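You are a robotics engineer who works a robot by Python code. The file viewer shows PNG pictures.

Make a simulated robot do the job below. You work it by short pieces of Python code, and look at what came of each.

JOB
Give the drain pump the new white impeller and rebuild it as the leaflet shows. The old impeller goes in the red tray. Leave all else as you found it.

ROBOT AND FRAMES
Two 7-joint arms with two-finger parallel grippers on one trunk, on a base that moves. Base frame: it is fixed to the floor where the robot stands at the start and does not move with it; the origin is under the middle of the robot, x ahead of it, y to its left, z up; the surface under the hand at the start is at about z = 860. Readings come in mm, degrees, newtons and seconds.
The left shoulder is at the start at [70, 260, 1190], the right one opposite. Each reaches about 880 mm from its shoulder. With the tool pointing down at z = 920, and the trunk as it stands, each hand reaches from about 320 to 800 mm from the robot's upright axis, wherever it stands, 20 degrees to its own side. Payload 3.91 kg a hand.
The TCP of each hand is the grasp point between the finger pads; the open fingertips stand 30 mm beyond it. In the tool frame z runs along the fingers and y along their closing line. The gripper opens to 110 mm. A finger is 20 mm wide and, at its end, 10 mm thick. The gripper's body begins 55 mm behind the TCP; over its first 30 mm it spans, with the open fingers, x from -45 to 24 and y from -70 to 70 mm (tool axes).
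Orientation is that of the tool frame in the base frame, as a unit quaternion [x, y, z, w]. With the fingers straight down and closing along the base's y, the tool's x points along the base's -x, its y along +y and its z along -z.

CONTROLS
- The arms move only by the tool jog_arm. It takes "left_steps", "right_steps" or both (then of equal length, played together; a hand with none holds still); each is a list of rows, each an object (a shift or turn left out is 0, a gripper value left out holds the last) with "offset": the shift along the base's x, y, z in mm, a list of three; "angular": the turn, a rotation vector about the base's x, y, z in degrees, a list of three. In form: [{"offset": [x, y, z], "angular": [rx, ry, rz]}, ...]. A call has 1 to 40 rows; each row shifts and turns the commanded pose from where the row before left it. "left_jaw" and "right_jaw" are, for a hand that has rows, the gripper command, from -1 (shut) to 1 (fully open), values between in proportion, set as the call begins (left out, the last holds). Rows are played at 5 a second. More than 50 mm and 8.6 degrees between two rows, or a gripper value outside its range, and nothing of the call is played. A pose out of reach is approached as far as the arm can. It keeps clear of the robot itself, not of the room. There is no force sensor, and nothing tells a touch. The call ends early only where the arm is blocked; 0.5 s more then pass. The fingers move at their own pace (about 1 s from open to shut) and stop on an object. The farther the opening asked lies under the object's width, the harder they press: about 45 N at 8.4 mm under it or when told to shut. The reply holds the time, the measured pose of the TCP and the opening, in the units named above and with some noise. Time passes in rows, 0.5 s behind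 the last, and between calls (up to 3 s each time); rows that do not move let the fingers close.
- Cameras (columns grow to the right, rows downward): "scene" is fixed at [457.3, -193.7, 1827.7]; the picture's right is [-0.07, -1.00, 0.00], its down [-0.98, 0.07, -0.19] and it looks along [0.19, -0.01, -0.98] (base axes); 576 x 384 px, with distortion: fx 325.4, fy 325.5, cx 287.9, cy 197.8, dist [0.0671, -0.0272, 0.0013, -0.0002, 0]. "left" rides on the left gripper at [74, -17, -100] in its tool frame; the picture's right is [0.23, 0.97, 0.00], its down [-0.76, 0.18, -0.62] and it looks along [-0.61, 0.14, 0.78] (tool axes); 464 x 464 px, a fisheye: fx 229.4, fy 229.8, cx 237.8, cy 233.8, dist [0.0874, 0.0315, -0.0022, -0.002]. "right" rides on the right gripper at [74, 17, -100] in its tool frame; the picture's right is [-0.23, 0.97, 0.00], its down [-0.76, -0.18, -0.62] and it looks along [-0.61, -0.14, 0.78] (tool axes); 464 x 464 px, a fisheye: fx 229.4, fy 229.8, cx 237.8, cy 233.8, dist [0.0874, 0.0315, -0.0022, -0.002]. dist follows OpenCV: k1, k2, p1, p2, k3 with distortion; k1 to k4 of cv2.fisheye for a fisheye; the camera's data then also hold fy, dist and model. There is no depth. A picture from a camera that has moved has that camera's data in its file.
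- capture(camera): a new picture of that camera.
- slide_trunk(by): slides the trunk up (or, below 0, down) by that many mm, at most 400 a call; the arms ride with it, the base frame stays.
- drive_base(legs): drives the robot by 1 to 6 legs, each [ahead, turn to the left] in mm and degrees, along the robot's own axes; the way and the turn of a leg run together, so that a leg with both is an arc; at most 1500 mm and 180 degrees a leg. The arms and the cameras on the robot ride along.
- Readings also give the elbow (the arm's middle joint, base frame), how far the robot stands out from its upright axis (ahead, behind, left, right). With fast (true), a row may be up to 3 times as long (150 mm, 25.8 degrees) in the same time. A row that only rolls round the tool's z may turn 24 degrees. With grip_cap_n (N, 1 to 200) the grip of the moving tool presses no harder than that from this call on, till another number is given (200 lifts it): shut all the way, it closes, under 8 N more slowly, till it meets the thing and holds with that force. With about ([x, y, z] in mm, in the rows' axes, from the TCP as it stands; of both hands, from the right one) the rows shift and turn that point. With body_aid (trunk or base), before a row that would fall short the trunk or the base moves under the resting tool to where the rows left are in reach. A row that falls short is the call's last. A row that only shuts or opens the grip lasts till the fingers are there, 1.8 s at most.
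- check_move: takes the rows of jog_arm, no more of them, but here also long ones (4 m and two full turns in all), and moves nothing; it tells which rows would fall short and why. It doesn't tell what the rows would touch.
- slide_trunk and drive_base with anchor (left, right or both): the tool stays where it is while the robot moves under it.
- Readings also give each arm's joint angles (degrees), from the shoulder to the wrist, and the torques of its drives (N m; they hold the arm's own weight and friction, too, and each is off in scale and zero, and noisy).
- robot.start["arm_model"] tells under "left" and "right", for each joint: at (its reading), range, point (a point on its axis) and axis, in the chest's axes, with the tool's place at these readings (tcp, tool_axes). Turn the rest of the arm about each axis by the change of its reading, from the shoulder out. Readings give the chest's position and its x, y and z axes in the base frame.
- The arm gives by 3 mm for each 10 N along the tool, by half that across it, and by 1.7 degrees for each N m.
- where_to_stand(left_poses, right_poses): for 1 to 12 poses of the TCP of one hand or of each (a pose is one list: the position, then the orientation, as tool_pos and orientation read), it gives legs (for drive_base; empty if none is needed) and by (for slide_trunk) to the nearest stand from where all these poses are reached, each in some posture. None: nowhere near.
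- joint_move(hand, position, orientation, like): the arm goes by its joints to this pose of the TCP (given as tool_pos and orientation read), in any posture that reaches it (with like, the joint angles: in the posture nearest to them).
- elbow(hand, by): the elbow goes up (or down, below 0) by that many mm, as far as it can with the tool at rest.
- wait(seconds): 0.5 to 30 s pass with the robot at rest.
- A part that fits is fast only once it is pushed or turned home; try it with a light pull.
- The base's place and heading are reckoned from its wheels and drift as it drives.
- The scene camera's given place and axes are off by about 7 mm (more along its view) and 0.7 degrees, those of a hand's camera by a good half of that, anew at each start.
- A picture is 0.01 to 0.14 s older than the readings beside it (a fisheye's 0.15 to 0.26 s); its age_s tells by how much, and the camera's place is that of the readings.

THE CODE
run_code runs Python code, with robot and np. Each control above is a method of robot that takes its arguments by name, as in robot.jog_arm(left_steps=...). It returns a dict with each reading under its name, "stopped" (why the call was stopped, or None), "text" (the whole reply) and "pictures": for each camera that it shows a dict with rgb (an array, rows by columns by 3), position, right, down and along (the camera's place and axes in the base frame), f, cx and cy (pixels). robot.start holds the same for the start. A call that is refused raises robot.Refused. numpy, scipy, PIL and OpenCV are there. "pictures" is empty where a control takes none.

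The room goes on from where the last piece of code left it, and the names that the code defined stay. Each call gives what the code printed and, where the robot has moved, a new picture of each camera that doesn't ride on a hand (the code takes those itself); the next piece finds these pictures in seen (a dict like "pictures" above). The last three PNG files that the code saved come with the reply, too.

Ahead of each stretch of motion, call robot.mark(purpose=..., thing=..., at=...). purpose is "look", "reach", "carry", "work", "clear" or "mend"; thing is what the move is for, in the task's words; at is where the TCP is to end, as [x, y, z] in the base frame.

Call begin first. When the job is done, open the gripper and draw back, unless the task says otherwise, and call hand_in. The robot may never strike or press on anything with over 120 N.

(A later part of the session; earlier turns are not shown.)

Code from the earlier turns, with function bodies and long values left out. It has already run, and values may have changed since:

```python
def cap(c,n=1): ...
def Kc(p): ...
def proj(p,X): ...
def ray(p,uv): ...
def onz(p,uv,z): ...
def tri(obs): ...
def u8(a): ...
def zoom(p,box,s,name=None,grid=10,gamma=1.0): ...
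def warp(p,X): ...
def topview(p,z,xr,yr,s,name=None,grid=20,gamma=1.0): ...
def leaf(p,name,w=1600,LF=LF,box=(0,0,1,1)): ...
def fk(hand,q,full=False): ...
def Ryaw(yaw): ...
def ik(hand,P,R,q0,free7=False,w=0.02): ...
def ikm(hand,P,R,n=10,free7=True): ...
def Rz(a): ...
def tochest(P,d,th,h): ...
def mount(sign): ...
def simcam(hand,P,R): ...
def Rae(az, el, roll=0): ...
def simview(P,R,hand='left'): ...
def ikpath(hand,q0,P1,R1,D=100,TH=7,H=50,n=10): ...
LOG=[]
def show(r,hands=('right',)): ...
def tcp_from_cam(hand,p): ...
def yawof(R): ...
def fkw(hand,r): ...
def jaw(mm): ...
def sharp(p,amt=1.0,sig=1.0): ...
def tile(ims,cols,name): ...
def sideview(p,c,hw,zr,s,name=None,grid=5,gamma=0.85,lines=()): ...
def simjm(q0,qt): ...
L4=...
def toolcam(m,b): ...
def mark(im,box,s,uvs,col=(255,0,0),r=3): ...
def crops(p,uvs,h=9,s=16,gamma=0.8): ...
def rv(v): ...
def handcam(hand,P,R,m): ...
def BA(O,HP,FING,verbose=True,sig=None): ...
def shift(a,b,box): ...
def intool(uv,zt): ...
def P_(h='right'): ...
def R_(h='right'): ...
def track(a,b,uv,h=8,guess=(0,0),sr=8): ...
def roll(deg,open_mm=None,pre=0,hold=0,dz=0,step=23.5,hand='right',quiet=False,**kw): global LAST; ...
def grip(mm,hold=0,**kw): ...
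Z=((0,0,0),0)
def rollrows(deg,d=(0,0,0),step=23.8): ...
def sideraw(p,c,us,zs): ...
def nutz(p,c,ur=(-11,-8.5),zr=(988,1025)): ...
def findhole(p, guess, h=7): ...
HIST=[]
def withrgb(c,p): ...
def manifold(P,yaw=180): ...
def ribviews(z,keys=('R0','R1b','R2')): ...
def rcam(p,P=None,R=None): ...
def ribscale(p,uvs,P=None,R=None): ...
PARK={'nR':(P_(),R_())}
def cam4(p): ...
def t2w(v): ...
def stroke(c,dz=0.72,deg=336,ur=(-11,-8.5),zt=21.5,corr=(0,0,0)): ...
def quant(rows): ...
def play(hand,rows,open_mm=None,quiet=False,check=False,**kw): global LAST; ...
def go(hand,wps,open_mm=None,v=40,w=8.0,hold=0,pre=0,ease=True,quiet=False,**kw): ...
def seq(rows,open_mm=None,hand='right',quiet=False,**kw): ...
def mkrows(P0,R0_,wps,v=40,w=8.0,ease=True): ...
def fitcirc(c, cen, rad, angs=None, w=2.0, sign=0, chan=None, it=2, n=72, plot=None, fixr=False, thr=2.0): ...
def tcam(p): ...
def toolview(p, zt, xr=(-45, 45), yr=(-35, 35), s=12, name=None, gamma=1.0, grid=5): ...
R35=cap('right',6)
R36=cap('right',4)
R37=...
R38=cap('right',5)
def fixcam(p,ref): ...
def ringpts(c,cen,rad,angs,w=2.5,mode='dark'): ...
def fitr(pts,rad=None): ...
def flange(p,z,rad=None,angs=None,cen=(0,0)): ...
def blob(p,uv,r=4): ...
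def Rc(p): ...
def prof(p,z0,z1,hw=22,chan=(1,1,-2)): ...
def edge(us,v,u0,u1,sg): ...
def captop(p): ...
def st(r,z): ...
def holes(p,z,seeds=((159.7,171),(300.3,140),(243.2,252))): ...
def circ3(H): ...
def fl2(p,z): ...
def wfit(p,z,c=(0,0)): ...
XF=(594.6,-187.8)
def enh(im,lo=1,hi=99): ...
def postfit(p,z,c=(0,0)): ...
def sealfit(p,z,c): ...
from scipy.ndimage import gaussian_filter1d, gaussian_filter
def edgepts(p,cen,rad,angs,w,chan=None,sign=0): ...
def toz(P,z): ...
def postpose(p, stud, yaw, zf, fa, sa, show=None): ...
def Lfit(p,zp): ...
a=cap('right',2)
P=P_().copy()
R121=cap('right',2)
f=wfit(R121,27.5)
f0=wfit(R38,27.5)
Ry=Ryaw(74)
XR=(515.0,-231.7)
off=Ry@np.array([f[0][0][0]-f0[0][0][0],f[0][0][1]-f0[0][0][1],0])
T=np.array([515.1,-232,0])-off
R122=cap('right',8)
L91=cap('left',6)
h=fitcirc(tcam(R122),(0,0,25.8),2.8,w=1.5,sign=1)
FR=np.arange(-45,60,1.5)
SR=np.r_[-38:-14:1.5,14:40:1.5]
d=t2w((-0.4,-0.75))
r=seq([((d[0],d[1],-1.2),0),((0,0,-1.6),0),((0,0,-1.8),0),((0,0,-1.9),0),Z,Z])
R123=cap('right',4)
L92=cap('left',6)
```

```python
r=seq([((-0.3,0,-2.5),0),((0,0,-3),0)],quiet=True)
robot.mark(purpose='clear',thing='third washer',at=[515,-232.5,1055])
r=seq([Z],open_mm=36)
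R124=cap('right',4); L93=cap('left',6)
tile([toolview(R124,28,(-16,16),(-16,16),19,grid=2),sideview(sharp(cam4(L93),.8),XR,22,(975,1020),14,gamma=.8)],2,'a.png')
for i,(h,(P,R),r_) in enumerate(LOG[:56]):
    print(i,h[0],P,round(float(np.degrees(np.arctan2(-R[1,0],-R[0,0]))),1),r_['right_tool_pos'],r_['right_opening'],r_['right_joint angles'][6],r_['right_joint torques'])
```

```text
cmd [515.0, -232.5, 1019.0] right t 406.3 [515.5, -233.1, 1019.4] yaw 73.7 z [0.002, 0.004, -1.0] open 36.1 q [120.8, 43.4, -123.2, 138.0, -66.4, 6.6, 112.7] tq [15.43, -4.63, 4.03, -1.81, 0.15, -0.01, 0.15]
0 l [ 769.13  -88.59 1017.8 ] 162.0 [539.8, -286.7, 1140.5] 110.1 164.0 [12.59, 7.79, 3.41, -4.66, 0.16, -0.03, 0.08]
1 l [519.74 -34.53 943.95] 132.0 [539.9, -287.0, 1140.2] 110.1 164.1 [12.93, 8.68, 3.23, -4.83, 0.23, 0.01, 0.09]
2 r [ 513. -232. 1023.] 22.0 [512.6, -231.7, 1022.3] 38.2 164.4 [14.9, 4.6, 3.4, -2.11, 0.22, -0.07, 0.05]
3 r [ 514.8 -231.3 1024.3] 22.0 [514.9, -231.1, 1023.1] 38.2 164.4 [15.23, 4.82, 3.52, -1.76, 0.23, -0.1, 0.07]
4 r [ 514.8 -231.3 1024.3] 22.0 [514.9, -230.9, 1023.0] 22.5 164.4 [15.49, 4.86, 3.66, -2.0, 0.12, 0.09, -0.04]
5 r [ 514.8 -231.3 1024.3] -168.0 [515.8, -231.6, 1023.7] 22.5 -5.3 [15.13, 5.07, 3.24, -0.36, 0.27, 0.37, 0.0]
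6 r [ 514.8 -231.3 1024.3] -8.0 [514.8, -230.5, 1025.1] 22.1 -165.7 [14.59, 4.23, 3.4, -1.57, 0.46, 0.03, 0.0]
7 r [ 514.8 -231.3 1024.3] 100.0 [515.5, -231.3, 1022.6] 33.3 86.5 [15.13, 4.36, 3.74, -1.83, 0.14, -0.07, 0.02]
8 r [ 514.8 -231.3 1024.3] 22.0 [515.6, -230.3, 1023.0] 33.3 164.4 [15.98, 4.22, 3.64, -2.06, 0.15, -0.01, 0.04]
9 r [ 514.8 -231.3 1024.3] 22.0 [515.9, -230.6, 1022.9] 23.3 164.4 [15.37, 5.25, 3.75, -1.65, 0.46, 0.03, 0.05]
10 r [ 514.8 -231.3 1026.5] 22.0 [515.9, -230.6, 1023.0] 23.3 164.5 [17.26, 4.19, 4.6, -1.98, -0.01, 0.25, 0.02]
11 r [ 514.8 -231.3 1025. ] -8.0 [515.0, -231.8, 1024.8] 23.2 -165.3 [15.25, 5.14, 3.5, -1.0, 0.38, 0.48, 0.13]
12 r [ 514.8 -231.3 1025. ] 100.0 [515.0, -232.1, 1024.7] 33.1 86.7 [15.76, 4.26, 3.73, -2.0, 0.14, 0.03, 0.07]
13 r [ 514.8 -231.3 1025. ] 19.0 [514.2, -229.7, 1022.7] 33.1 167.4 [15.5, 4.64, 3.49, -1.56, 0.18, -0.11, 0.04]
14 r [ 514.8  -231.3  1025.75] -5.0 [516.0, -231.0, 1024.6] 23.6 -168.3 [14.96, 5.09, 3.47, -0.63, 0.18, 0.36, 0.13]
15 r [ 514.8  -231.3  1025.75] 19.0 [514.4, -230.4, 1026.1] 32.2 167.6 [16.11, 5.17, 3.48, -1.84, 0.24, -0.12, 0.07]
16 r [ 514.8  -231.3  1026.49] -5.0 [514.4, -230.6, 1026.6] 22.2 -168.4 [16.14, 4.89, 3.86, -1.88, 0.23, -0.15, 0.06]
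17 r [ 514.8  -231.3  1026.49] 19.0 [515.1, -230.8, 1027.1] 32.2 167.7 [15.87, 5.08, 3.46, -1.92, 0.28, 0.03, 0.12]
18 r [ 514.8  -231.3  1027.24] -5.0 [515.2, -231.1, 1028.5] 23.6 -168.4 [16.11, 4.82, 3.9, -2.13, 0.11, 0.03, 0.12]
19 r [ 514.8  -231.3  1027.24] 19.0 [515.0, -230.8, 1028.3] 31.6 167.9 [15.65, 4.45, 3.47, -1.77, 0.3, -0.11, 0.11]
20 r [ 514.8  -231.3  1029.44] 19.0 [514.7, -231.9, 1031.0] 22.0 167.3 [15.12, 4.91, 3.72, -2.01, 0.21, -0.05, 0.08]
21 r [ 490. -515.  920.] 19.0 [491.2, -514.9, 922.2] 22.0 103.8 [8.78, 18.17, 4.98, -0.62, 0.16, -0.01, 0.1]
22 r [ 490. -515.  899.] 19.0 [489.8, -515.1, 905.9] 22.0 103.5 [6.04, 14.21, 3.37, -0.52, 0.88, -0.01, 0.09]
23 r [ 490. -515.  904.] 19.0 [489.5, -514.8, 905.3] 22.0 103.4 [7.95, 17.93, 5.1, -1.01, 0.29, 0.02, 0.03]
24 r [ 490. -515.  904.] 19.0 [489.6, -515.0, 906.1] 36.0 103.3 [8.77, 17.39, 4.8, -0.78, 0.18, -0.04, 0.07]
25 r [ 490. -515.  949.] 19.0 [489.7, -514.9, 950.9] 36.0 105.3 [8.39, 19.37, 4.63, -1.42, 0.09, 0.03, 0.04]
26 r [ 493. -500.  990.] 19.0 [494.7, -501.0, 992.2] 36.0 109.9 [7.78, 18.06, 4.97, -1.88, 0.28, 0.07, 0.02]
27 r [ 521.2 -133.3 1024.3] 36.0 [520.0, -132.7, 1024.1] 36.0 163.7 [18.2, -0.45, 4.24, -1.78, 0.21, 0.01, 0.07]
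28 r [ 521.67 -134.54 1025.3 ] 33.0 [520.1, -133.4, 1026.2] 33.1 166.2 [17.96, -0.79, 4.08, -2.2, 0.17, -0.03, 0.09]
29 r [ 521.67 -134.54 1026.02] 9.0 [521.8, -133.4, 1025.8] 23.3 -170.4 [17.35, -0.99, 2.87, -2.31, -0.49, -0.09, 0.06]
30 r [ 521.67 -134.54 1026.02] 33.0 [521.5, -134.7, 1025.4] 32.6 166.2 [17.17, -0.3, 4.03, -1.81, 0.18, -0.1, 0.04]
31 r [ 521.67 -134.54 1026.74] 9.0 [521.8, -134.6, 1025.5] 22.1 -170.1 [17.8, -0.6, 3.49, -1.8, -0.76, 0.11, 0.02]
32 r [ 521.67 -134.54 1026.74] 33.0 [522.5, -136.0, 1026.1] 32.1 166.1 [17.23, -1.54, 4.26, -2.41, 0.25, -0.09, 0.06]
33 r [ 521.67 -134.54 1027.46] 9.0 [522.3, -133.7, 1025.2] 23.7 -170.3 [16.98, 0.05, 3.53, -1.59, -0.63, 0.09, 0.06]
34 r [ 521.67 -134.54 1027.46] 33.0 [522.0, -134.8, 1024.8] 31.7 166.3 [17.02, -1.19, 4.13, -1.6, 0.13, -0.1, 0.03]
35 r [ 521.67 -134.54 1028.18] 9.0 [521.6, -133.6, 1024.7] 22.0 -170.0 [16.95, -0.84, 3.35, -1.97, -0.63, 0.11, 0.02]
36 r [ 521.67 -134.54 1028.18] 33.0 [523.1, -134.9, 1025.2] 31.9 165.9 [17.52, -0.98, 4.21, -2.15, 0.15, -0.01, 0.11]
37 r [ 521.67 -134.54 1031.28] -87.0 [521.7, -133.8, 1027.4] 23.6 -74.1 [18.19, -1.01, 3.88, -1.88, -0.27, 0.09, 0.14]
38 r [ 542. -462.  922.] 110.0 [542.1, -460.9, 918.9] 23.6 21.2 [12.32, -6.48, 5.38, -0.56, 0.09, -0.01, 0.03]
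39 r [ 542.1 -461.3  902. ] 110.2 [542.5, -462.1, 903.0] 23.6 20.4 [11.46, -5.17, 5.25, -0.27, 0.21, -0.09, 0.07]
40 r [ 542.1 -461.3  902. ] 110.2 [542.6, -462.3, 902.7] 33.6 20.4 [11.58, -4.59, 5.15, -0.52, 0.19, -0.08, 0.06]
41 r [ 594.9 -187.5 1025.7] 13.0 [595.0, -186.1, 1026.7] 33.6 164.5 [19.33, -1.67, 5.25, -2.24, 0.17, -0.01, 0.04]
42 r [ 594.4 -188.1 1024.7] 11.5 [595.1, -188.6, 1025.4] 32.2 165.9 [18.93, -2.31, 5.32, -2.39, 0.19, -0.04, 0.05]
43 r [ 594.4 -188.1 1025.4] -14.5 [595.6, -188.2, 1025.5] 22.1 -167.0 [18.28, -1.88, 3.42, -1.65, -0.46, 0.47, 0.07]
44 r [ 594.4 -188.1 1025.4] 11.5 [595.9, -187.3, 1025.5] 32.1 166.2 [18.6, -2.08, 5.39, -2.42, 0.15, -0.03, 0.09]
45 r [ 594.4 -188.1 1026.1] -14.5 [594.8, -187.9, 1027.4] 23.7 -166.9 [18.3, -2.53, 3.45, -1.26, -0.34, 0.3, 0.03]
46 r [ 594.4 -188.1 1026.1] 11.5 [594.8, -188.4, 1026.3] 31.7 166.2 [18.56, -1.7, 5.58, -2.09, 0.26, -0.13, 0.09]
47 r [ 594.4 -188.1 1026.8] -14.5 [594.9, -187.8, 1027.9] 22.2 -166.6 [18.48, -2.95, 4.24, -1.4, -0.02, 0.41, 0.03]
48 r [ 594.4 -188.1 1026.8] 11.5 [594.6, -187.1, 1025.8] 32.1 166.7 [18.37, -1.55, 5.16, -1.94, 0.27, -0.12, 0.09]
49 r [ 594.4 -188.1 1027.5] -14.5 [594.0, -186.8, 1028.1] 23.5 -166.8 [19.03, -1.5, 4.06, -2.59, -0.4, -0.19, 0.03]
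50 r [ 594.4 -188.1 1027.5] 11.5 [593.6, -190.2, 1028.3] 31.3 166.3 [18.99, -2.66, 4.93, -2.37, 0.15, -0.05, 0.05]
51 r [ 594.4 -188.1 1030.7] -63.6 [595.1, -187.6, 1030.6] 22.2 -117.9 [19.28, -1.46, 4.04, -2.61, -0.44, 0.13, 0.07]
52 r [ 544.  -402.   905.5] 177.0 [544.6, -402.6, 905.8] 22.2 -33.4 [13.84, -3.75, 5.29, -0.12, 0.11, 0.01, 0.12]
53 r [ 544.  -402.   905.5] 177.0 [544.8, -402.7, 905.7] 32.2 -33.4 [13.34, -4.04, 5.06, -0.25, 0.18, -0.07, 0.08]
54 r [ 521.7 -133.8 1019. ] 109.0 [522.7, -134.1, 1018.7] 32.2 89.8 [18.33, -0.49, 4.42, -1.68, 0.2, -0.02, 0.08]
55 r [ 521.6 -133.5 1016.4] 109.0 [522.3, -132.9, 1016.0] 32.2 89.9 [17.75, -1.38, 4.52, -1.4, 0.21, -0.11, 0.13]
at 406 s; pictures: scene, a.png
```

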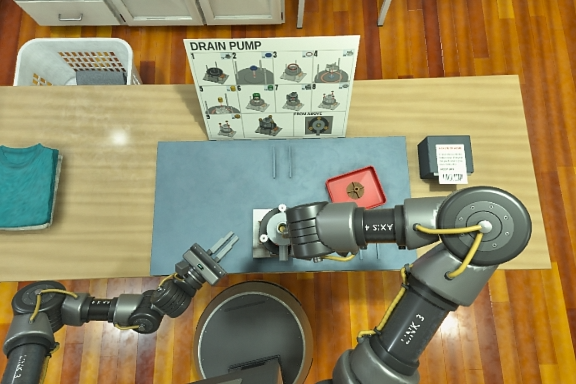

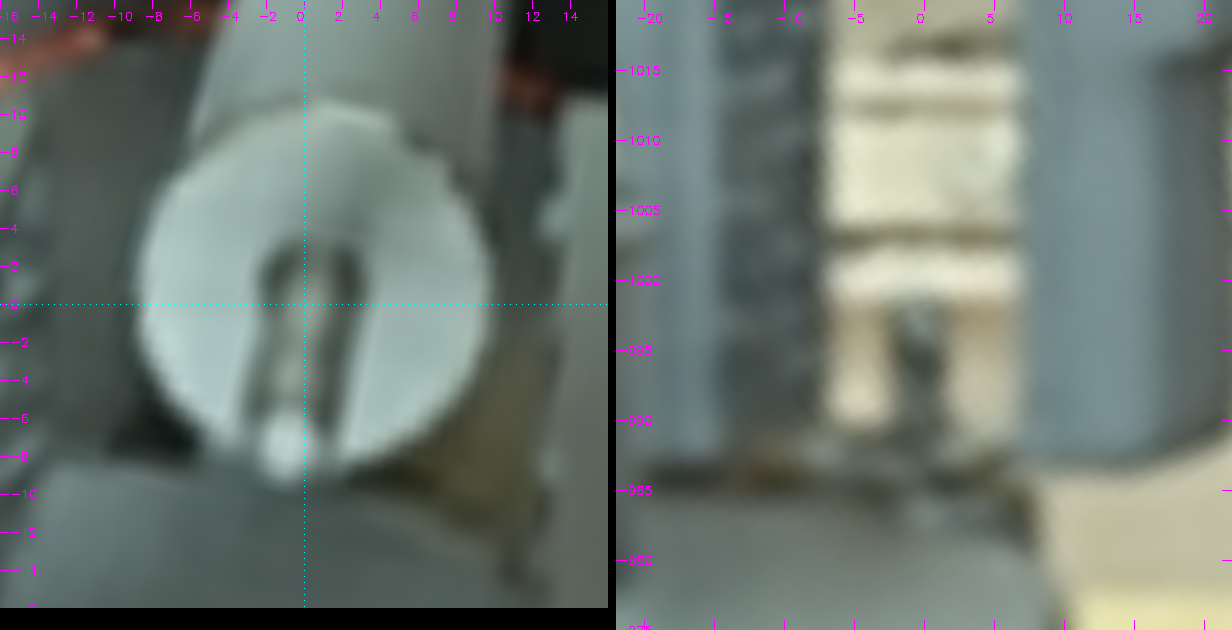

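```python
def path(P0,yaw0,wps,w=22.):
    # rows through waypoints (P,yaw,speed); yaw is unwrapped, pure roll
    return mkrows(np.array(P0,float),Ryaw(yaw0),[(p,Ryaw(y),v) for p,y,v in wps],40,w,True)
P=P_().copy()
for nm,N in (('nF',(544,-402)),('nL',(542.1,-461.3)),('nR',(490,-515))):
  for yw in (120,180,230):
    rows=quant(path(P,74,[((P[0],P[1],1045),74,14),((P[0]+(N[0]-P[0])*.25,P[1]+(N[1]-P[1])*.25,1058),74+(yw-74)*.3,35),((N[0],N[1]+12,975),74+(yw-74)*.9,45),((N[0],N[1],935),yw,30),((N[0],N[1],906),yw,15)]))
    c=robot.check_move(right_steps=rows); print(nm,yw,len(rows),c['text'][:500])
```

```text
nF 120 11 every row is in reach
nF 180 11 every row is in reach
nF 230 13 every row is in reach
nL 120 12 every row is in reach
nL 180 12 every row is in reach
nL 230 13 every row is in reach
nR 120 14 right hand would fall short: row 9, 10 (row 9: joint 3, 5 at its end (1 is at the shoulder); short by 5.0 mm and 0.0 degrees; another posture of the arm reaches the last pose; with body_aid the robot looks for a place from which the rows are in reach)
nR 180 14 right hand would fall short: row 9, 10, 11 (row 9: joint 3, 5 at its end (1 is at the shoulder); short by 7.0 mm and 2.0 degrees; another posture of the arm reaches the last pose; with body_aid the robot looks for a place from which the rows are in reach)
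nR 230 14 right hand would fall short: row 10, 11 (row 10: joint 3, 5 at its end (1 is at the shoulder); short by 42.0 mm and 18.0 degrees; another posture of the arm reaches the last pose; with body_aid the robot looks for a place from which the rows are in reach)
at 406 s; pictures: scene
```

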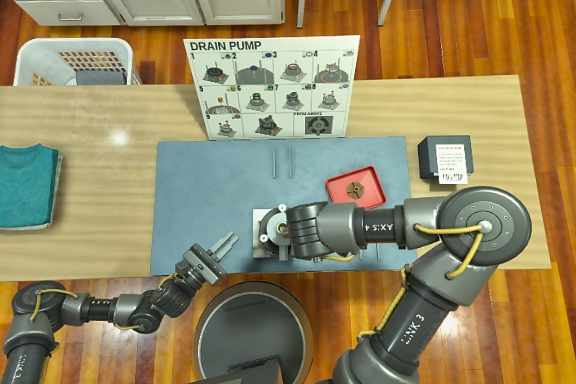

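```python
def gy(wps,open_mm=None,hold=0,quiet=False,**kw):
    return go('right',[(p,Ryaw(y),v) for p,y,v in wps],open_mm=open_mm,w=22.,hold=hold,quiet=quiet,**kw)
Pn,Rn=PARK['nF']
robot.mark(purpose='reach',thing='first nut',at=[544,-402,906])
P=P_().copy()
r=gy([((P[0],P[1],1042),74,14),((519,-262,1056),95,30),((536,-350,1020),145,45),((543,-397,960),174,38),((544,-402,935),177,22),((544,-402,919),177,12)],open_mm=34,hold=3)
R125=cap('right',4); L94=cap('left',8)
def nfit(p,z,c=(0,0)):
    h=fitcirc(tcam(p),(c[0],c[1],z),2.7,w=2.5,sign=1,chan=(1,1,0)); o=fitcirc(tcam(p),(h[0][0],h[0][1],z),11.6,w=1.5,angs=np.arange(110,251,3.),chan=(1,1,-2),sign=-1,thr=1.0)
    return h,o
print(nfit(R125,35.5))
tile([toolview(R125,35.5,(-20,22),(-21,21),15,gamma=.8),sideview(sharp(cam4(L94),.8),(541.5,-184.5),62,(950,1020),9,gamma=.8)],2,'a.png')
```

```text
Traceback (most recent call last):
  File "code153", line 6, in <module>
    r=gy([((P[0],P[1],1042),74,14),((519,-262,1056),95,30),((536,-350,1020),145,45),((543,-397,960),174,38),((544,-402,935),177,22),((544,-402,919),177,12)],open_mm=34,hold=3)
  File "code153", line 2, in gy
    return go('right',[(p,Ryaw(y),v) for p,y,v in wps],open_mm=open_mm,w=22.,hold=hold,quiet=quiet,**kw)
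  File "code56", line 25, in go
    return play(hand,rows,open_mm,quiet,check=bool(wps),**kw)
  File "code56", line 14, in play
    r=robot.jog_arm(**a); LAST=r
Refused: row 3 steps farther than a row can; nothing moved
at 406 s; pictures: scene
```

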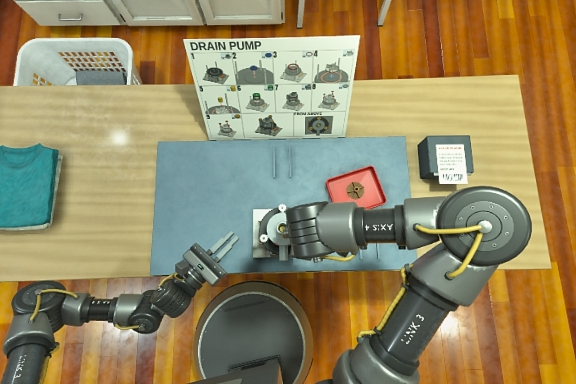

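```python
def gy(wps,open_mm=None,hold=0,quiet=False,**kw):
    return go('right',[(p,Ryaw(y),v) for p,y,v in wps],open_mm=open_mm,w=8.3,hold=hold,quiet=quiet,**kw)
P=P_().copy()
r=gy([((P[0],P[1],1042),78,14),((519,-262,1056),98,30),((536,-350,1020),132,45),((543,-397,960),160,38),((544,-402,935),174,22),((544,-402,919),177,12)],open_mm=34,hold=3)
R125=cap('right',4); L94=cap('left',8)
def nfit(p,z,c=(0,0)):
    h=fitcirc(tcam(p),(c[0],c[1],z),2.7,w=2.5,sign=1,chan=(1,1,0)); o=fitcirc(tcam(p),(h[0][0],h[0][1],z),11.6,w=1.5,angs=np.arange(110,251,3.),chan=(1,1,-2),sign=-1,thr=1.0)
    return h,o
print(nfit(R125,35.5))
tile([toolview(R125,35.5,(-20,22),(-21,21),15,gamma=.8),sideview(sharp(cam4(L94),.8),(541.5,-184.5),62,(950,1020),7.5,gamma=.8)],2,'a.png')
```

```text
cmd [544.0, -402.0, 919.0] right t 410.2 [543.7, -401.7, 920.9] yaw 176.8 z [0.004, 0.002, -1.0] open 34.0 q [108.5, 68.3, -128.4, 118.7, -68.0, -4.1, -32.6] tq [13.49, -4.02, 4.98, -0.26, 0.17, -0.03, 0.14]
((array([-0.58,  2.02, 35.5 ]), 2.56, 62, 72), (array([-0.3 ,  2.01, 35.5 ]), 11.54, 41, 47))
at 410 s; pictures: scene, a.png
```

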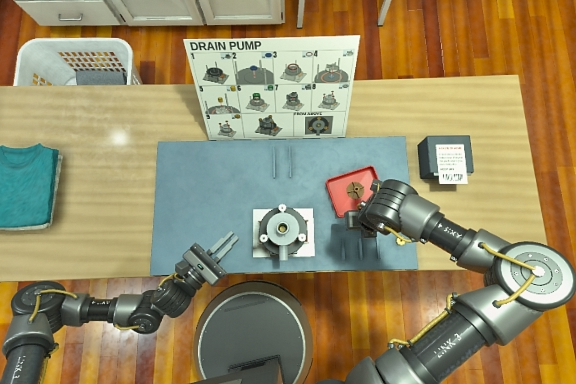

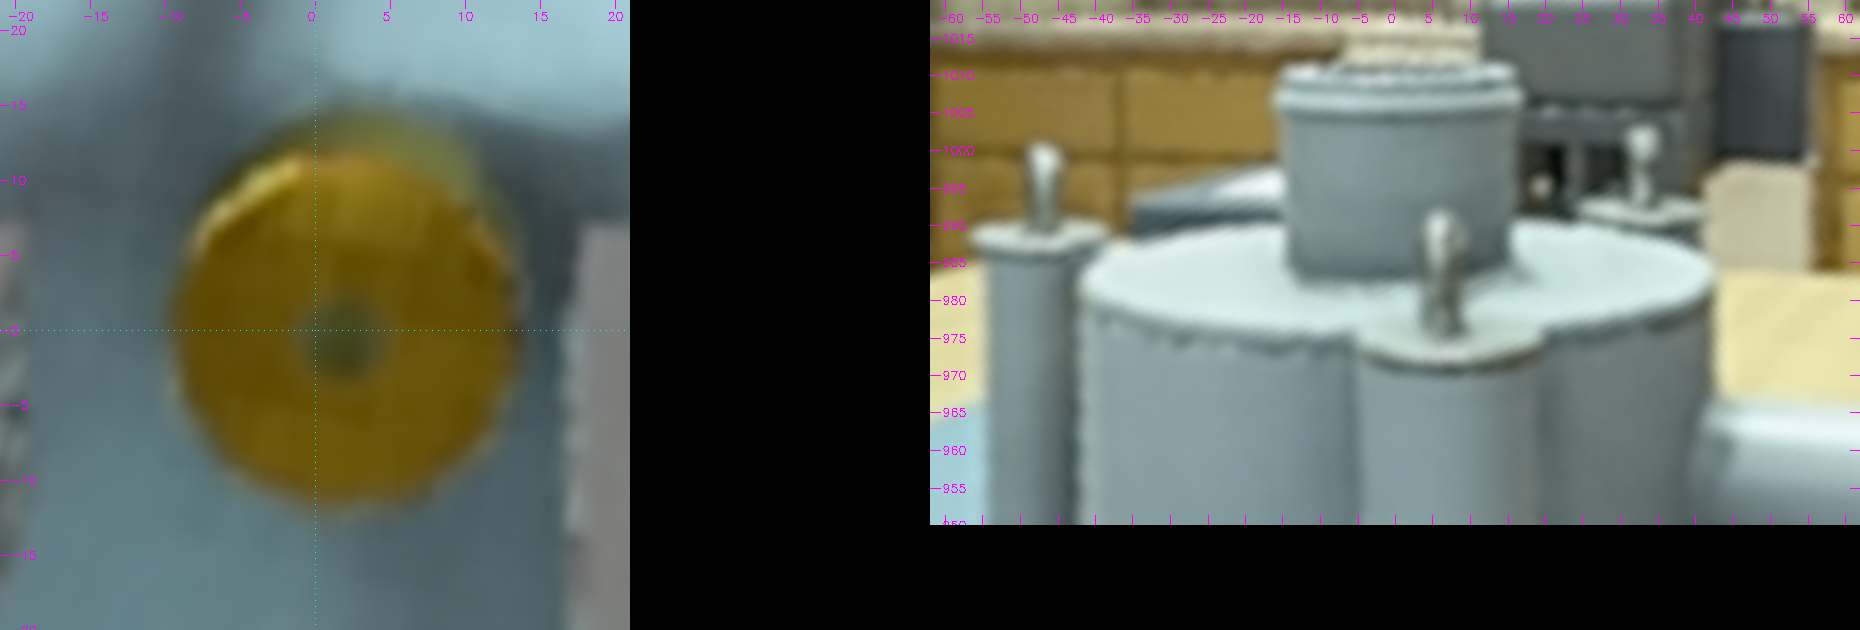

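```python
d=t2w((-0.3,2.0))
r=seq([((d[0]*.5,d[1]*.5,-4.5),0),((d[0]*.5,d[1]*.5,-5.5),0),((0,0,-3.5),0),Z,Z],open_mm=32)
R126=cap('right',4); print(nfit(R126,22.)); print(intool(np.array([238.,207.]),22.))
for k in range(len(HIST)):
    print(k,nfit(HIST[k][3],22.)[0],nfit(HIST[k][3],22.)[1][1])
tile([toolview(R126,22,(-20,22),(-21,21),15,gamma=.8),toolview(HIST[-1][3],22,(-20,22),(-21,21),15,gamma=.8)],2,'a.png')
```

```text
cmd [543.6, -404.0, 905.5] right t 411.9 [544.0, -402.7, 905.1] yaw 176.8 z [0.002, 0.002, -1.0] open 37.1 q [105.1, 69.1, -125.6, 117.7, -68.3, -5.0, -33.9] tq [12.54, -4.55, 4.95, -0.7, 0.31, 0.01, 0.03]
((array([-0.39, -1.18, 22.  ]), 2.59, 72, 72), (array([ 0.04, -0.77, 22.  ]), 11.64, 38, 47))
[-0.58 -0.23 22.  ]
0 (array([-0.77, -0.17, 22.  ]), 2.68, 72, 72) 12.13
1 (array([-1.52, -0.49, 22.  ]), 2.69, 72, 72) 11.92
2 (array([-0.09, -0.98, 22.  ]), 2.64, 72, 72) 11.98
3 (array([-0.49,  0.73, 22.  ]), 2.95, 72, 72) 11.74
4 (array([-0.49,  1.09, 22.  ]), 2.73, 72, 72) 11.73
5 (array([-1.66,  1.13, 22.  ]), 2.8, 72, 72) 11.71
6 (array([-1.45,  0.58, 22.  ]), 2.78, 72, 72) 11.89
7 (array([-0.05,  0.99, 22.  ]), 2.73, 72, 72) 11.52
8 (array([-0.27,  0.3 , 22.  ]), 2.74, 72, 72) 11.45
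9 (array([-0.21,  0.09, 22.  ]), 2.71, 72, 72) 11.38
10 (array([-0.17,  0.12, 22.  ]), 2.72, 72, 72) 11.45
at 412 s; pictures: scene, a.png
```

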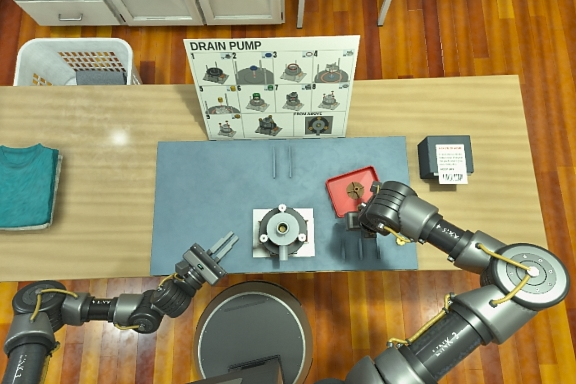

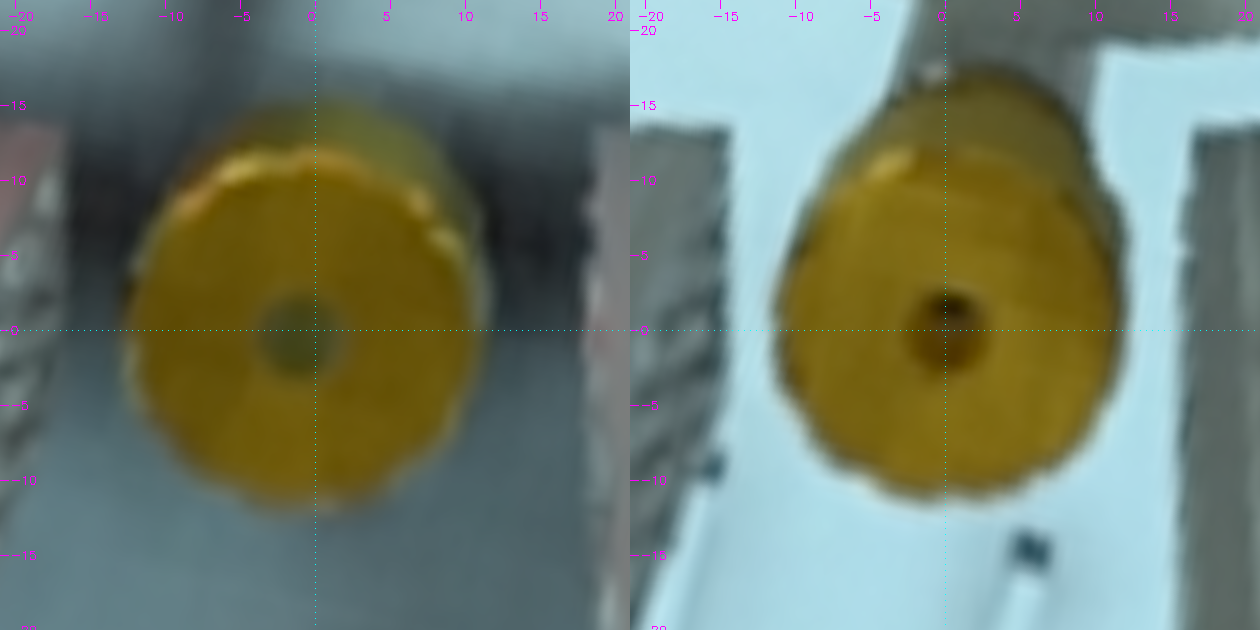

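```python
d=t2w((0,-0.7))
r=seq([((d[0],d[1],0),0),Z],open_mm=0,grip_cap_n=200)
assert 21<r['right_opening']<24.5
P=P_().copy()
robot.mark(purpose='carry',thing='first nut onto the far stud',at=[594.5,-188,1027])
r=gy([((P[0],P[1],930),180,14),((548,-392,990),200,35),((565,-320,1050),228,40),((588,-220,1068),262,38),((594.2,-190,1060),278,20),((594.5,-188,1051),284,10),((594.5,-188,1040.5),285,7)],hold=3)
R127=cap('right',8); L95=cap('left',8); print(nfit(R127,22.))
tile([toolview(R127,22,(-16,30),(-21,21),14,gamma=.8),sideview(sharp(cam4(L95),.8),XF,24,(978,1024),14,gamma=.8)],2,'a.png')
zoom(R127,(130,70,350,290),4,'b.png');
```

```text
cmd [543.6, -403.3, 905.5] right t 412.7 [543.8, -404.5, 905.1] yaw 176.8 z [0.002, 0.002, -1.0] open 22.2 q [105.0, 68.9, -125.5, 117.7, -68.3, -5.1, -33.7] tq [12.86, -4.17, 5.07, -0.22, 0.29, -0.04, 0.06]
cmd [594.5, -188.0, 1040.5] right t 416.8 [595.0, -188.0, 1040.9] yaw 284.8 z [-0.003, -0.0, -1.0] open 22.2 q [118.5, 34.9, -119.3, 119.1, -68.2, 14.5, -106.9] tq [19.41, -2.34, 5.12, -2.73, 0.21, -0.05, 0.11]
((array([-0.05,  0.45, 22.  ]), 3.5, 41, 72), (array([-1.  ,  0.18, 22.  ]), 10.76, 40, 47))
at 417 s; pictures: scene, a.png, b.png
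```

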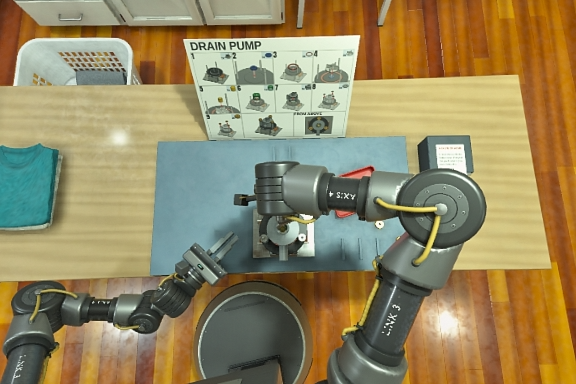

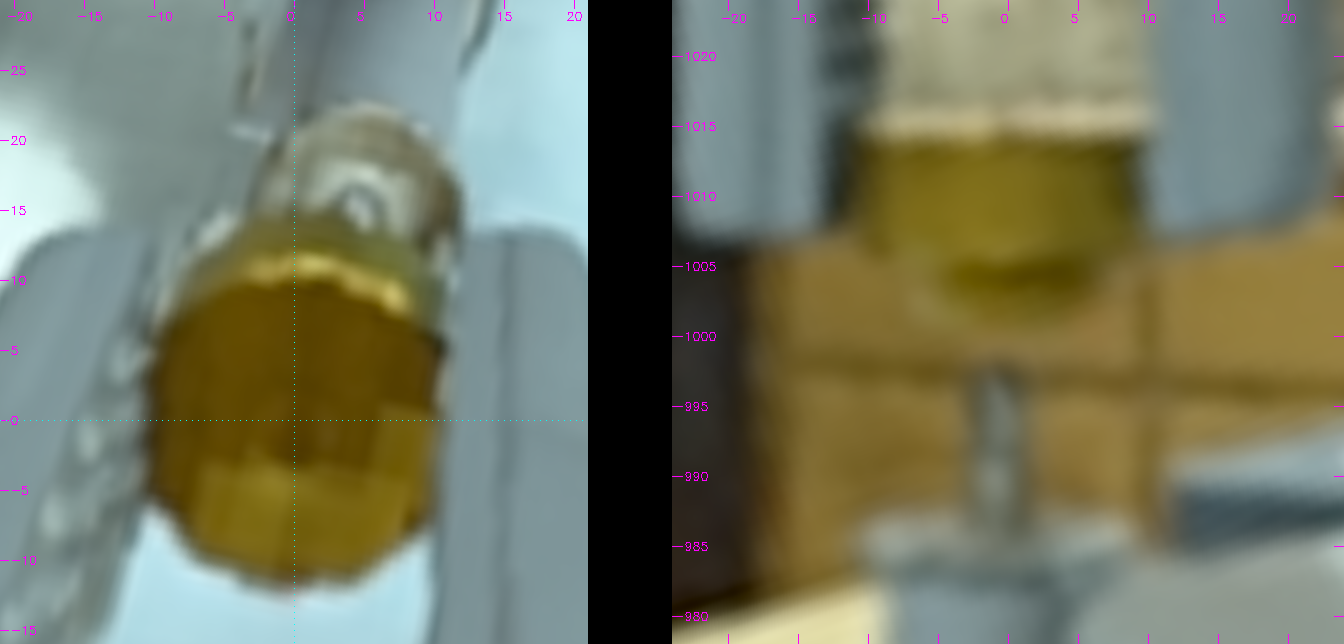

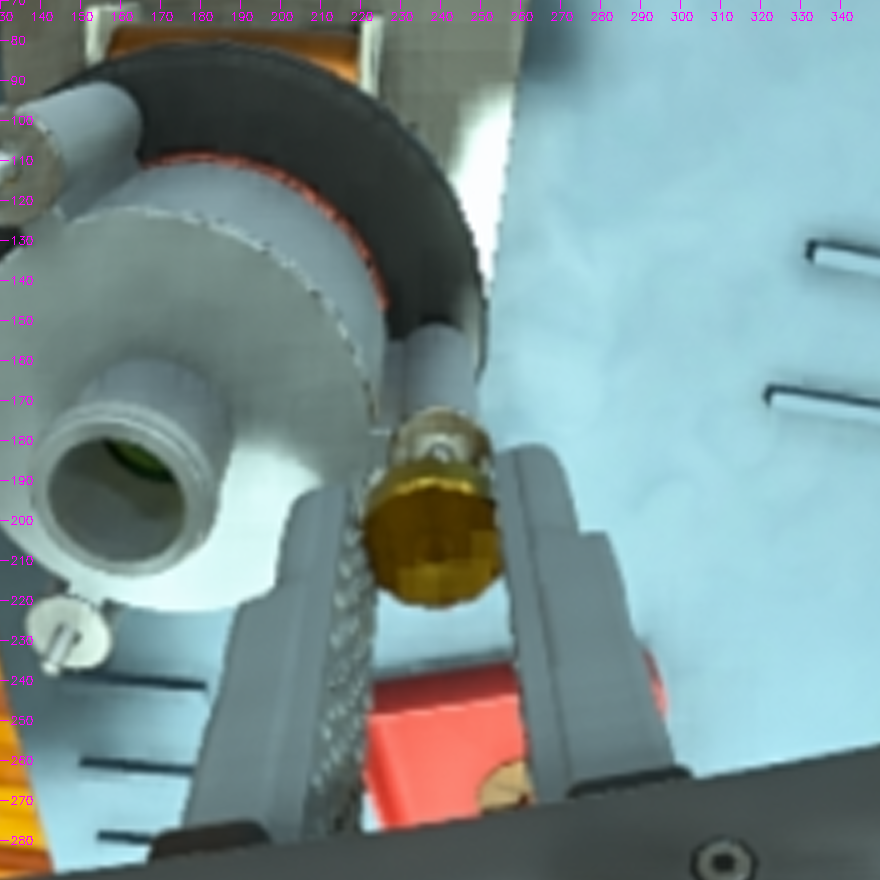

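```python
def washerfit(p,z,c=(0,0),a=60):
    return fitcirc(tcam(p),(c[0],c[1],z),9.6,angs=np.arange(-a,a+1,3.),w=2.0,fixr=True,thr=0.8)
def nutouter(p,z):
    return fitcirc(tcam(p),(-0.5,0,z),11.5,w=1.5,angs=np.r_[125:236:2.5],chan=(1,1,-2),sign=-1,thr=1.0,fixr=True)
print(washerfit(R127,50.7,(1,1.5)),nutouter(R127,22),nutouter(R126,22))
tile([toolview(R127,50.7,(-8,14),(-11,13),26,grid=2),enh(toolview(R127,22,(-14,14),(-13,13),22,grid=2)),enh(sideview(sharp(cam4(L95),.8),XF,15,(990,1018),21,gamma=.8,grid=2))],3,'a.png')
```

```text
(array([ 0.04,  1.08, 50.7 ]), 9.6, 30, 41) (array([-0.14,  0.28, 22.  ]), 11.5, 37, 45) (array([-0.17, -0.77, 22.  ]), 11.5, 43, 45)
at 417 s; pictures: a.png
```

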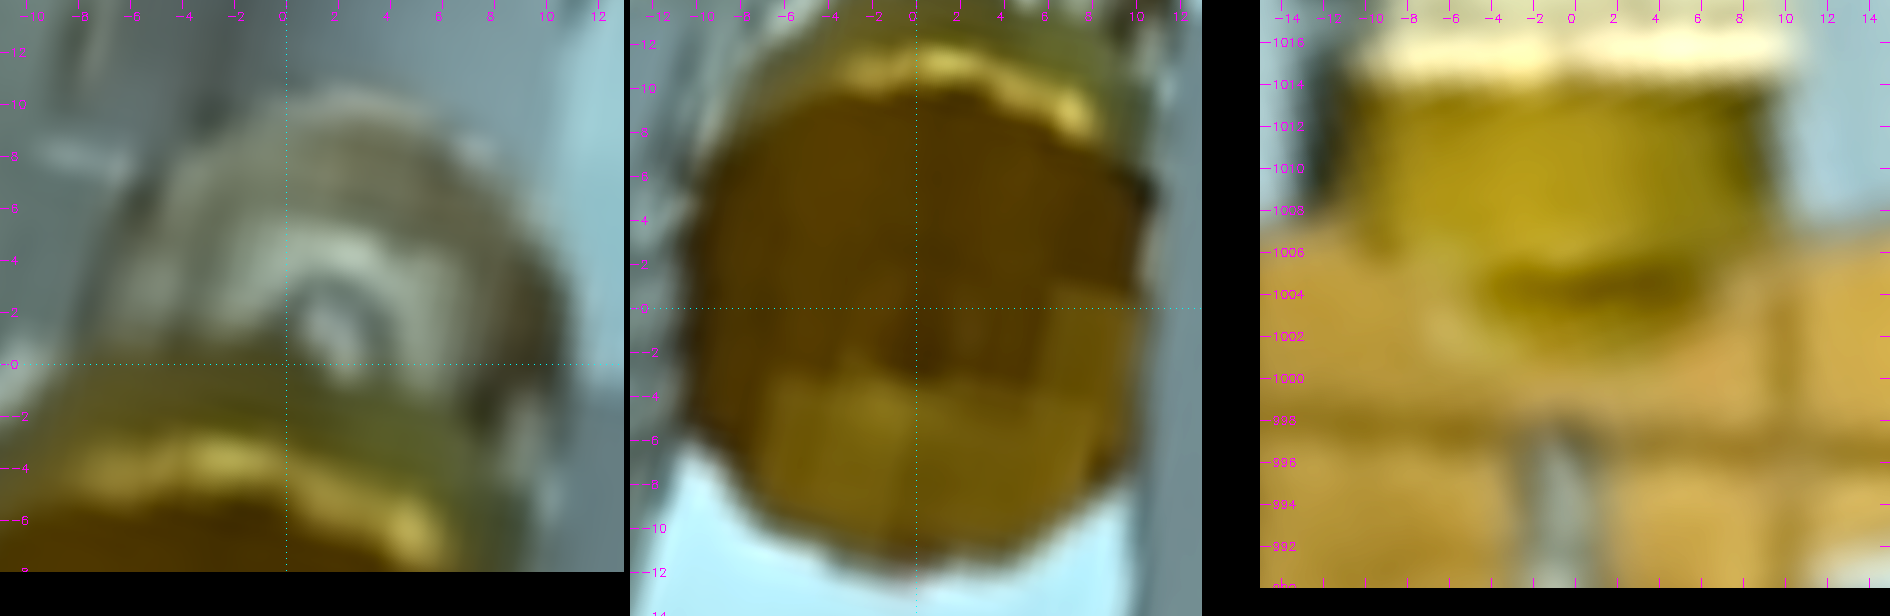

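```python
d=t2w((0.8,0.8))
r=seq([((d[0],d[1],-1.0),0),((0,0,-1.5),0),((0,0,-1.8),0),((0,0,-1.9),0),Z,Z])
R128=cap('right',4); L96=cap('left',6)
print(washerfit(R128,44.5,(0,0)),nutouter(R128,22))
tile([toolview(R128,44.5,(-8,14),(-11,13),26,grid=2),sideview(sharp(cam4(L96),.8),XF,15,(982,1012),20,gamma=.8,grid=2)],2,'a.png')
```

```text
cmd [595.1, -187.0, 1034.3] right t 418.1 [595.8, -185.9, 1035.3] yaw 284.8 z [-0.002, 0.001, -1.0] open 22.2 q [117.6, 34.6, -119.4, 118.8, -67.9, 13.7, -106.8] tq [18.82, -2.1, 5.07, -2.64, 0.26, -0.08, 0.05]
(array([-1.79,  0.31, 44.5 ]), 9.6, 34, 41) (array([-0.13,  0.26, 22.  ]), 11.5, 35, 45)
at 418 s; pictures: scene, a.png
```

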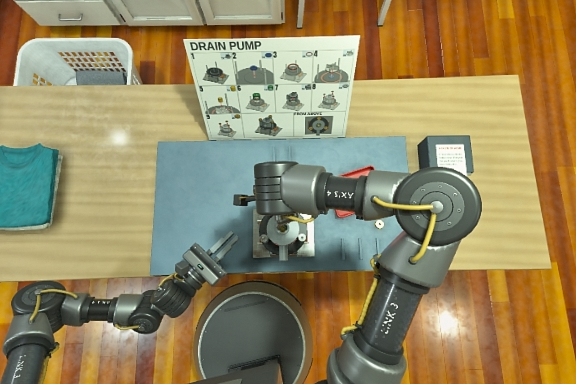

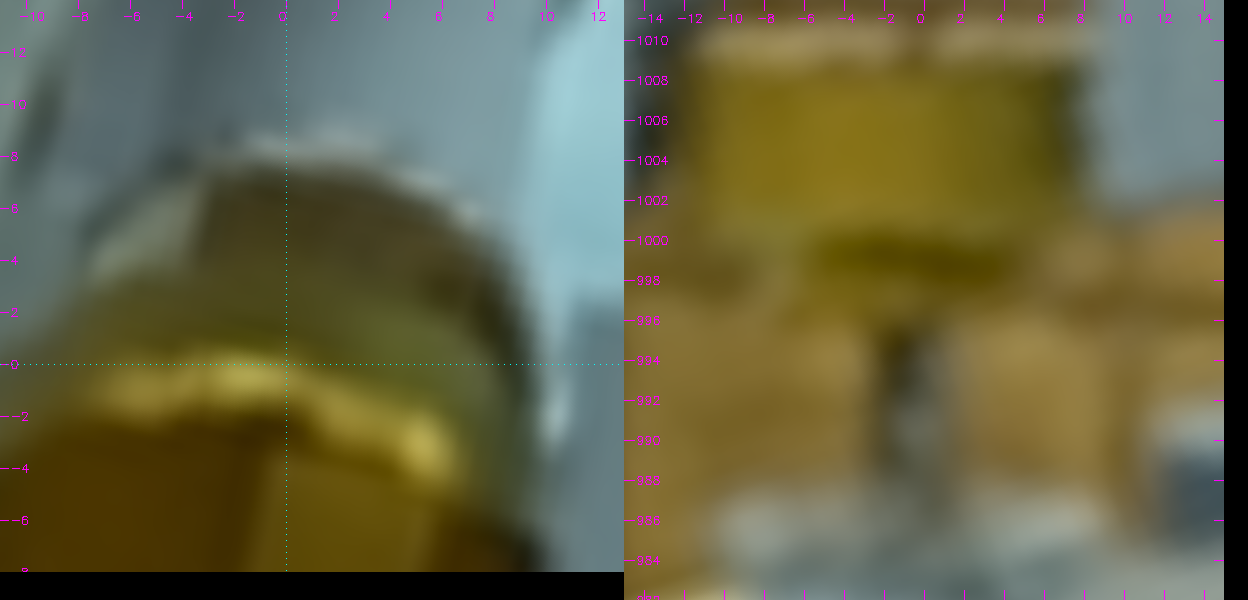

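```python
d=t2w((-0.6,-0.2))
r=seq([((d[0],d[1],-2),0),((0,0,-2.2),0),((0,0,-2),0),((0,0,-1.6),0),Z,Z])
R129=cap('right',4); L97=cap('left',6)
def ntop(p,c,ur,z0=994,z1=1012):
    # top and bottom of the nut's head from the side camera
    return [float(v) for v in nutz(p,c,ur)]
tile([sideview(sharp(cam4(p),.8),XF,16,(980,1010),20,gamma=.8,grid=2) for p in (L4,L97)],2,'a.png')
print(nutouter(R129,22))
```

```text
cmd [595.1, -187.6, 1026.5] right t 419.4 [596.8, -187.9, 1027.8] yaw 284.8 z [-0.003, -0.0, -1.0] open 22.2 q [116.8, 34.6, -119.7, 118.7, -67.6, 12.9, -107.0] tq [18.73, -1.84, 4.45, -1.82, 0.09, 0.08, 0.1]
(array([-0.15,  0.18, 22.  ]), 11.5, 36, 45)
at 419 s; pictures: scene, a.png
```

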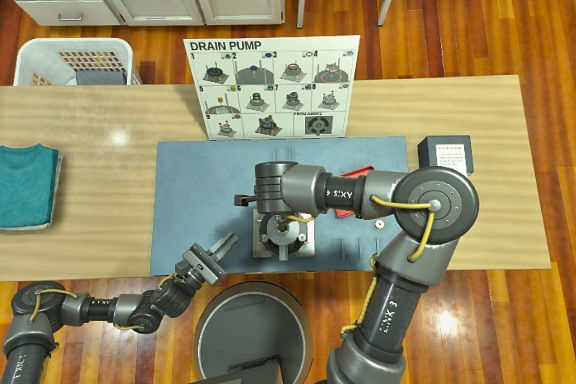

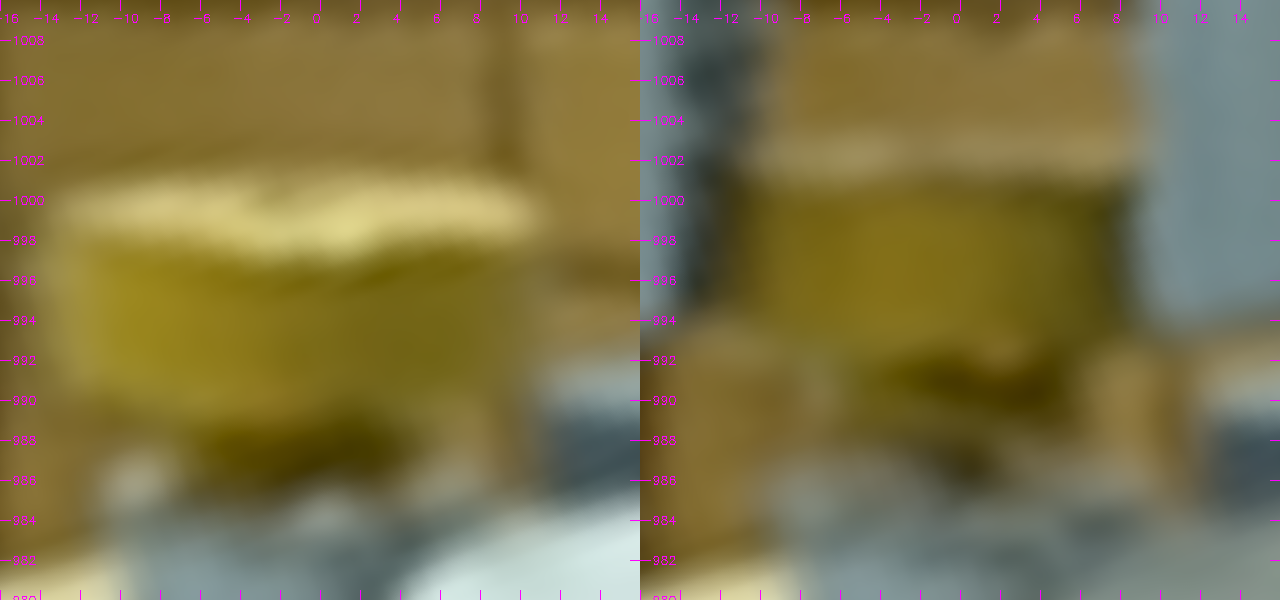

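```python
def topz(p,c,ur=(-6,4),zr=(995,1008)):
    # bright top face of the nut in the side view
    zs=np.arange(zr[0],zr[1],0.05); im=sideraw(p,c,np.arange(ur[0],ur[1],0.25),zs).mean(1)
    g=gaussian_filter1d(im[:,2]+im[:,1],8,order=1); return round(float(zs[g.argmax()]),2)
TH=[]
def turn(deg,d=(0,0,0),close=True,cap_n=200):
    dz=deg/336*0.70
    r=seq(([Z] if close else [])+rollrows(deg,(d[0],d[1],dz+d[2])),open_mm=0,grip_cap_n=cap_n,quiet=True); b=cap('left',3); a=cap('right',1); cam4(b); TH.append((a,b))
    print('turn',deg,'cmd',P_(),'read',r['right_tool_pos'],r['right_opening'],'j7',r['right_joint angles'][6],'tq',r['right_joint torques'],'sh',b['sh']); return r
def back(deg,c,d=(0,0,0),zt=22.):
    r=seq([Z]+rollrows(deg,d)+[Z],open_mm=32,quiet=True); b=cap('left',5); a=cap('right',3); cam4(b); TH.append((a,b))
    f=nfit(a,zt); print('back',deg,'read',r['right_tool_pos'],'j7',r['right_joint angles'][6],'tq',r['right_joint torques'],'hole',f[0],'outer',nutouter(a,zt),'sh',b['sh']); return f
robot.mark(purpose='work',thing='first nut screwed down',at=[594.6,-188.1,1024])
r=turn(-270,(-0.5,-0.5,0),close=False)
f=back(330,XF,(0,0,0.3))
print([topz(p,XF) for p in (L4,L97,TH[-2][1],TH[-1][1])])
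tile([sideview(sharp(cam4(p),.8),XF,16,(980,1010),20,gamma=.8,grid=2) for p in (TH[-2][1],TH[-1][1])]+[toolview(TH[-1][0],22,(-15,15),(-16,16),20,grid=2)],3,'a.png')
```

```text
turn -270 cmd [ 594.6 -188.1 1025.9] read [594.8, -189.3, 1028.2] 22.2 j7 162.9 tq [17.4, -3.13, 5.06, -2.17, 0.5, -0.07, 0.12] sh [-1.45 -0.49]
back 330 read [594.8, -189.0, 1026.9] j7 -166.0 tq [18.25, -3.03, 4.88, -2.93, 0.15, 0.05, 0.14] hole (array([-1.8 ,  0.41, 22.  ]), 2.72, 72, 72) outer (array([-1.57,  0.34, 22.  ]), 11.5, 43, 45) sh [-0.9  -0.18]
[997.4, 1001.3, 996.05, 1000.65]
at 427 s; pictures: scene, a.png
```

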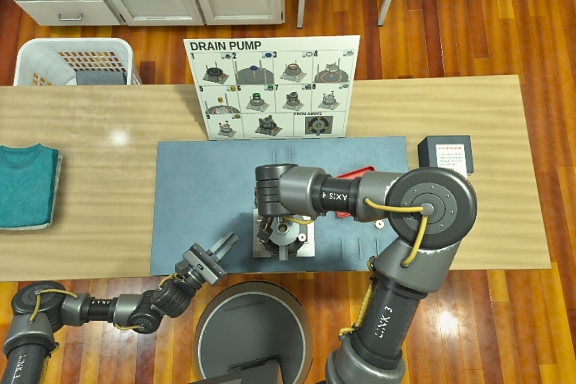

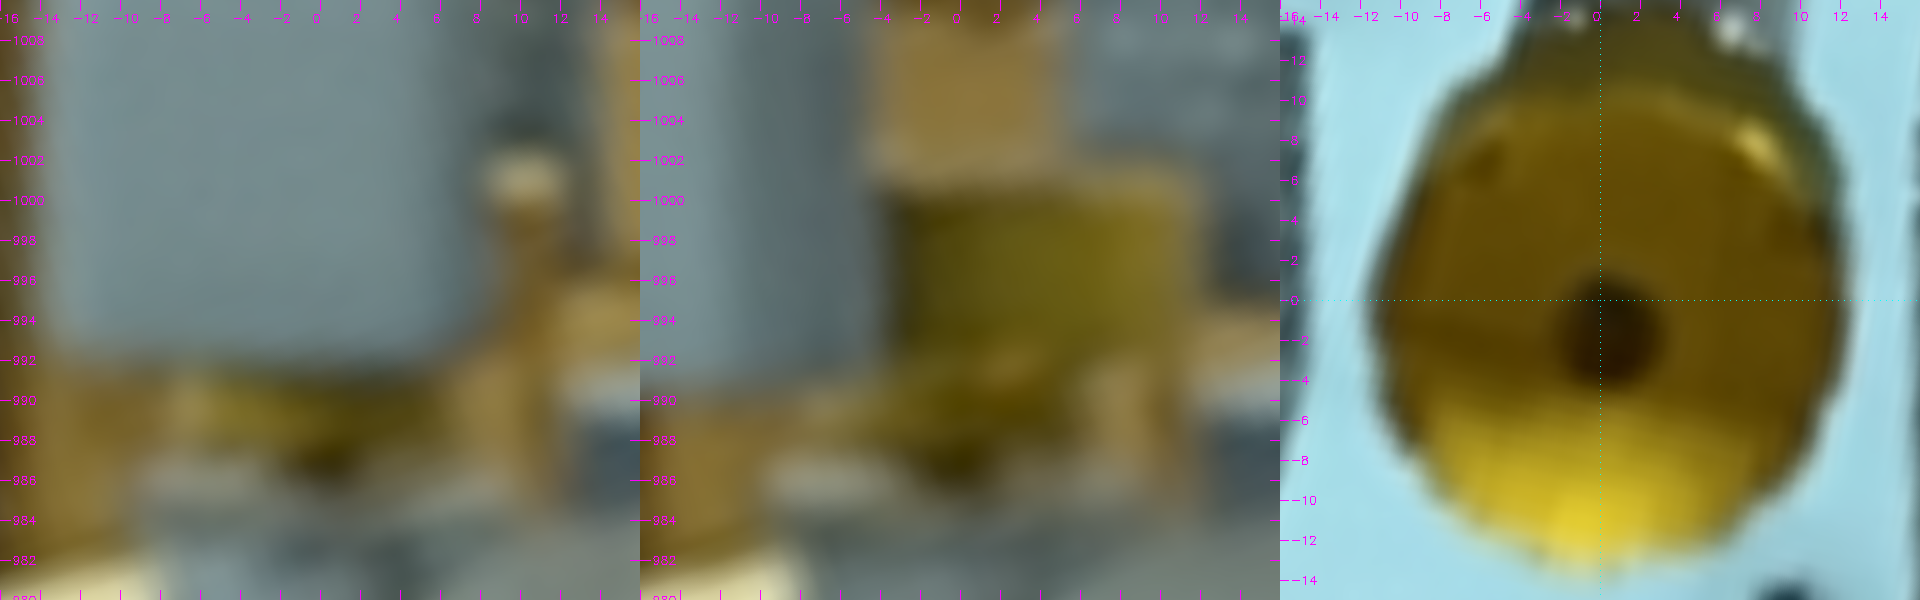

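```python
def stroke2(c,deg=-330,corr=(0,0,0),zt=22.,bk=330,cap_n=200):
    d=t2w(corr[:2])+np.array([0,0,corr[2]])
    dz=deg/336*0.70
    if np.linalg.norm(d)>0.25: seq([(d,0)],quiet=True)
    turn(deg,cap_n=cap_n); return back(bk,c,zt=zt)
f=stroke2(XF,corr=(-0.7,0.4,0.8))
e=f[0][0][:2]; cr=np.clip(e+[0.5,0],-1,1)*0.5 if np.linalg.norm(e+[0.5,0])>1.0 else np.zeros(2)
f=stroke2(XF,corr=(cr[0],cr[1],0))
print([topz(p[1],XF,ur=(-3,5)) for p in TH[1::2]])
tile([sideview(sharp(cam4(p[1]),.8),XF,16,(980,1010),20,gamma=.8,grid=2) for p in TH[1::2]],3,'a.png')
```

```text
turn -330 cmd [ 595.4 -187.9 1026.3] read [595.3, -188.9, 1027.6] 23.6 j7 162.6 tq [20.04, -3.12, 5.94, -2.9, 0.42, -0.31, 0.16] sh [-0.82 -0.67]
back 330 read [595.9, -188.0, 1027.5] j7 -166.5 tq [18.18, -3.03, 4.64, -2.67, 0.26, -0.02, 0.15] hole (array([-1.44, -0.42, 22.  ]), 2.72, 70, 72) outer (array([-0.95, -0.29, 22.  ]), 11.5, 41, 45) sh [-1.1  -0.46]
turn -330 cmd [ 595.8 -188.2 1025.6] read [594.8, -188.0, 1026.8] 23.4 j7 162.7 tq [19.83, -2.53, 6.39, -3.08, 0.59, -0.37, 0.12] sh [-1.48 -0.78]
back 330 read [594.8, -188.1, 1026.9] j7 -166.3 tq [18.91, -2.93, 4.88, -2.09, 0.23, -0.06, 0.13] hole (array([-0.03,  0.53, 22.  ]), 2.76, 72, 72) outer (array([ 0.24,  0.48, 22.  ]), 11.5, 36, 45) sh [-1.2  -0.54]
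[1000.65, 999.75, 998.9]
at 443 s; pictures: scene, a.png
```

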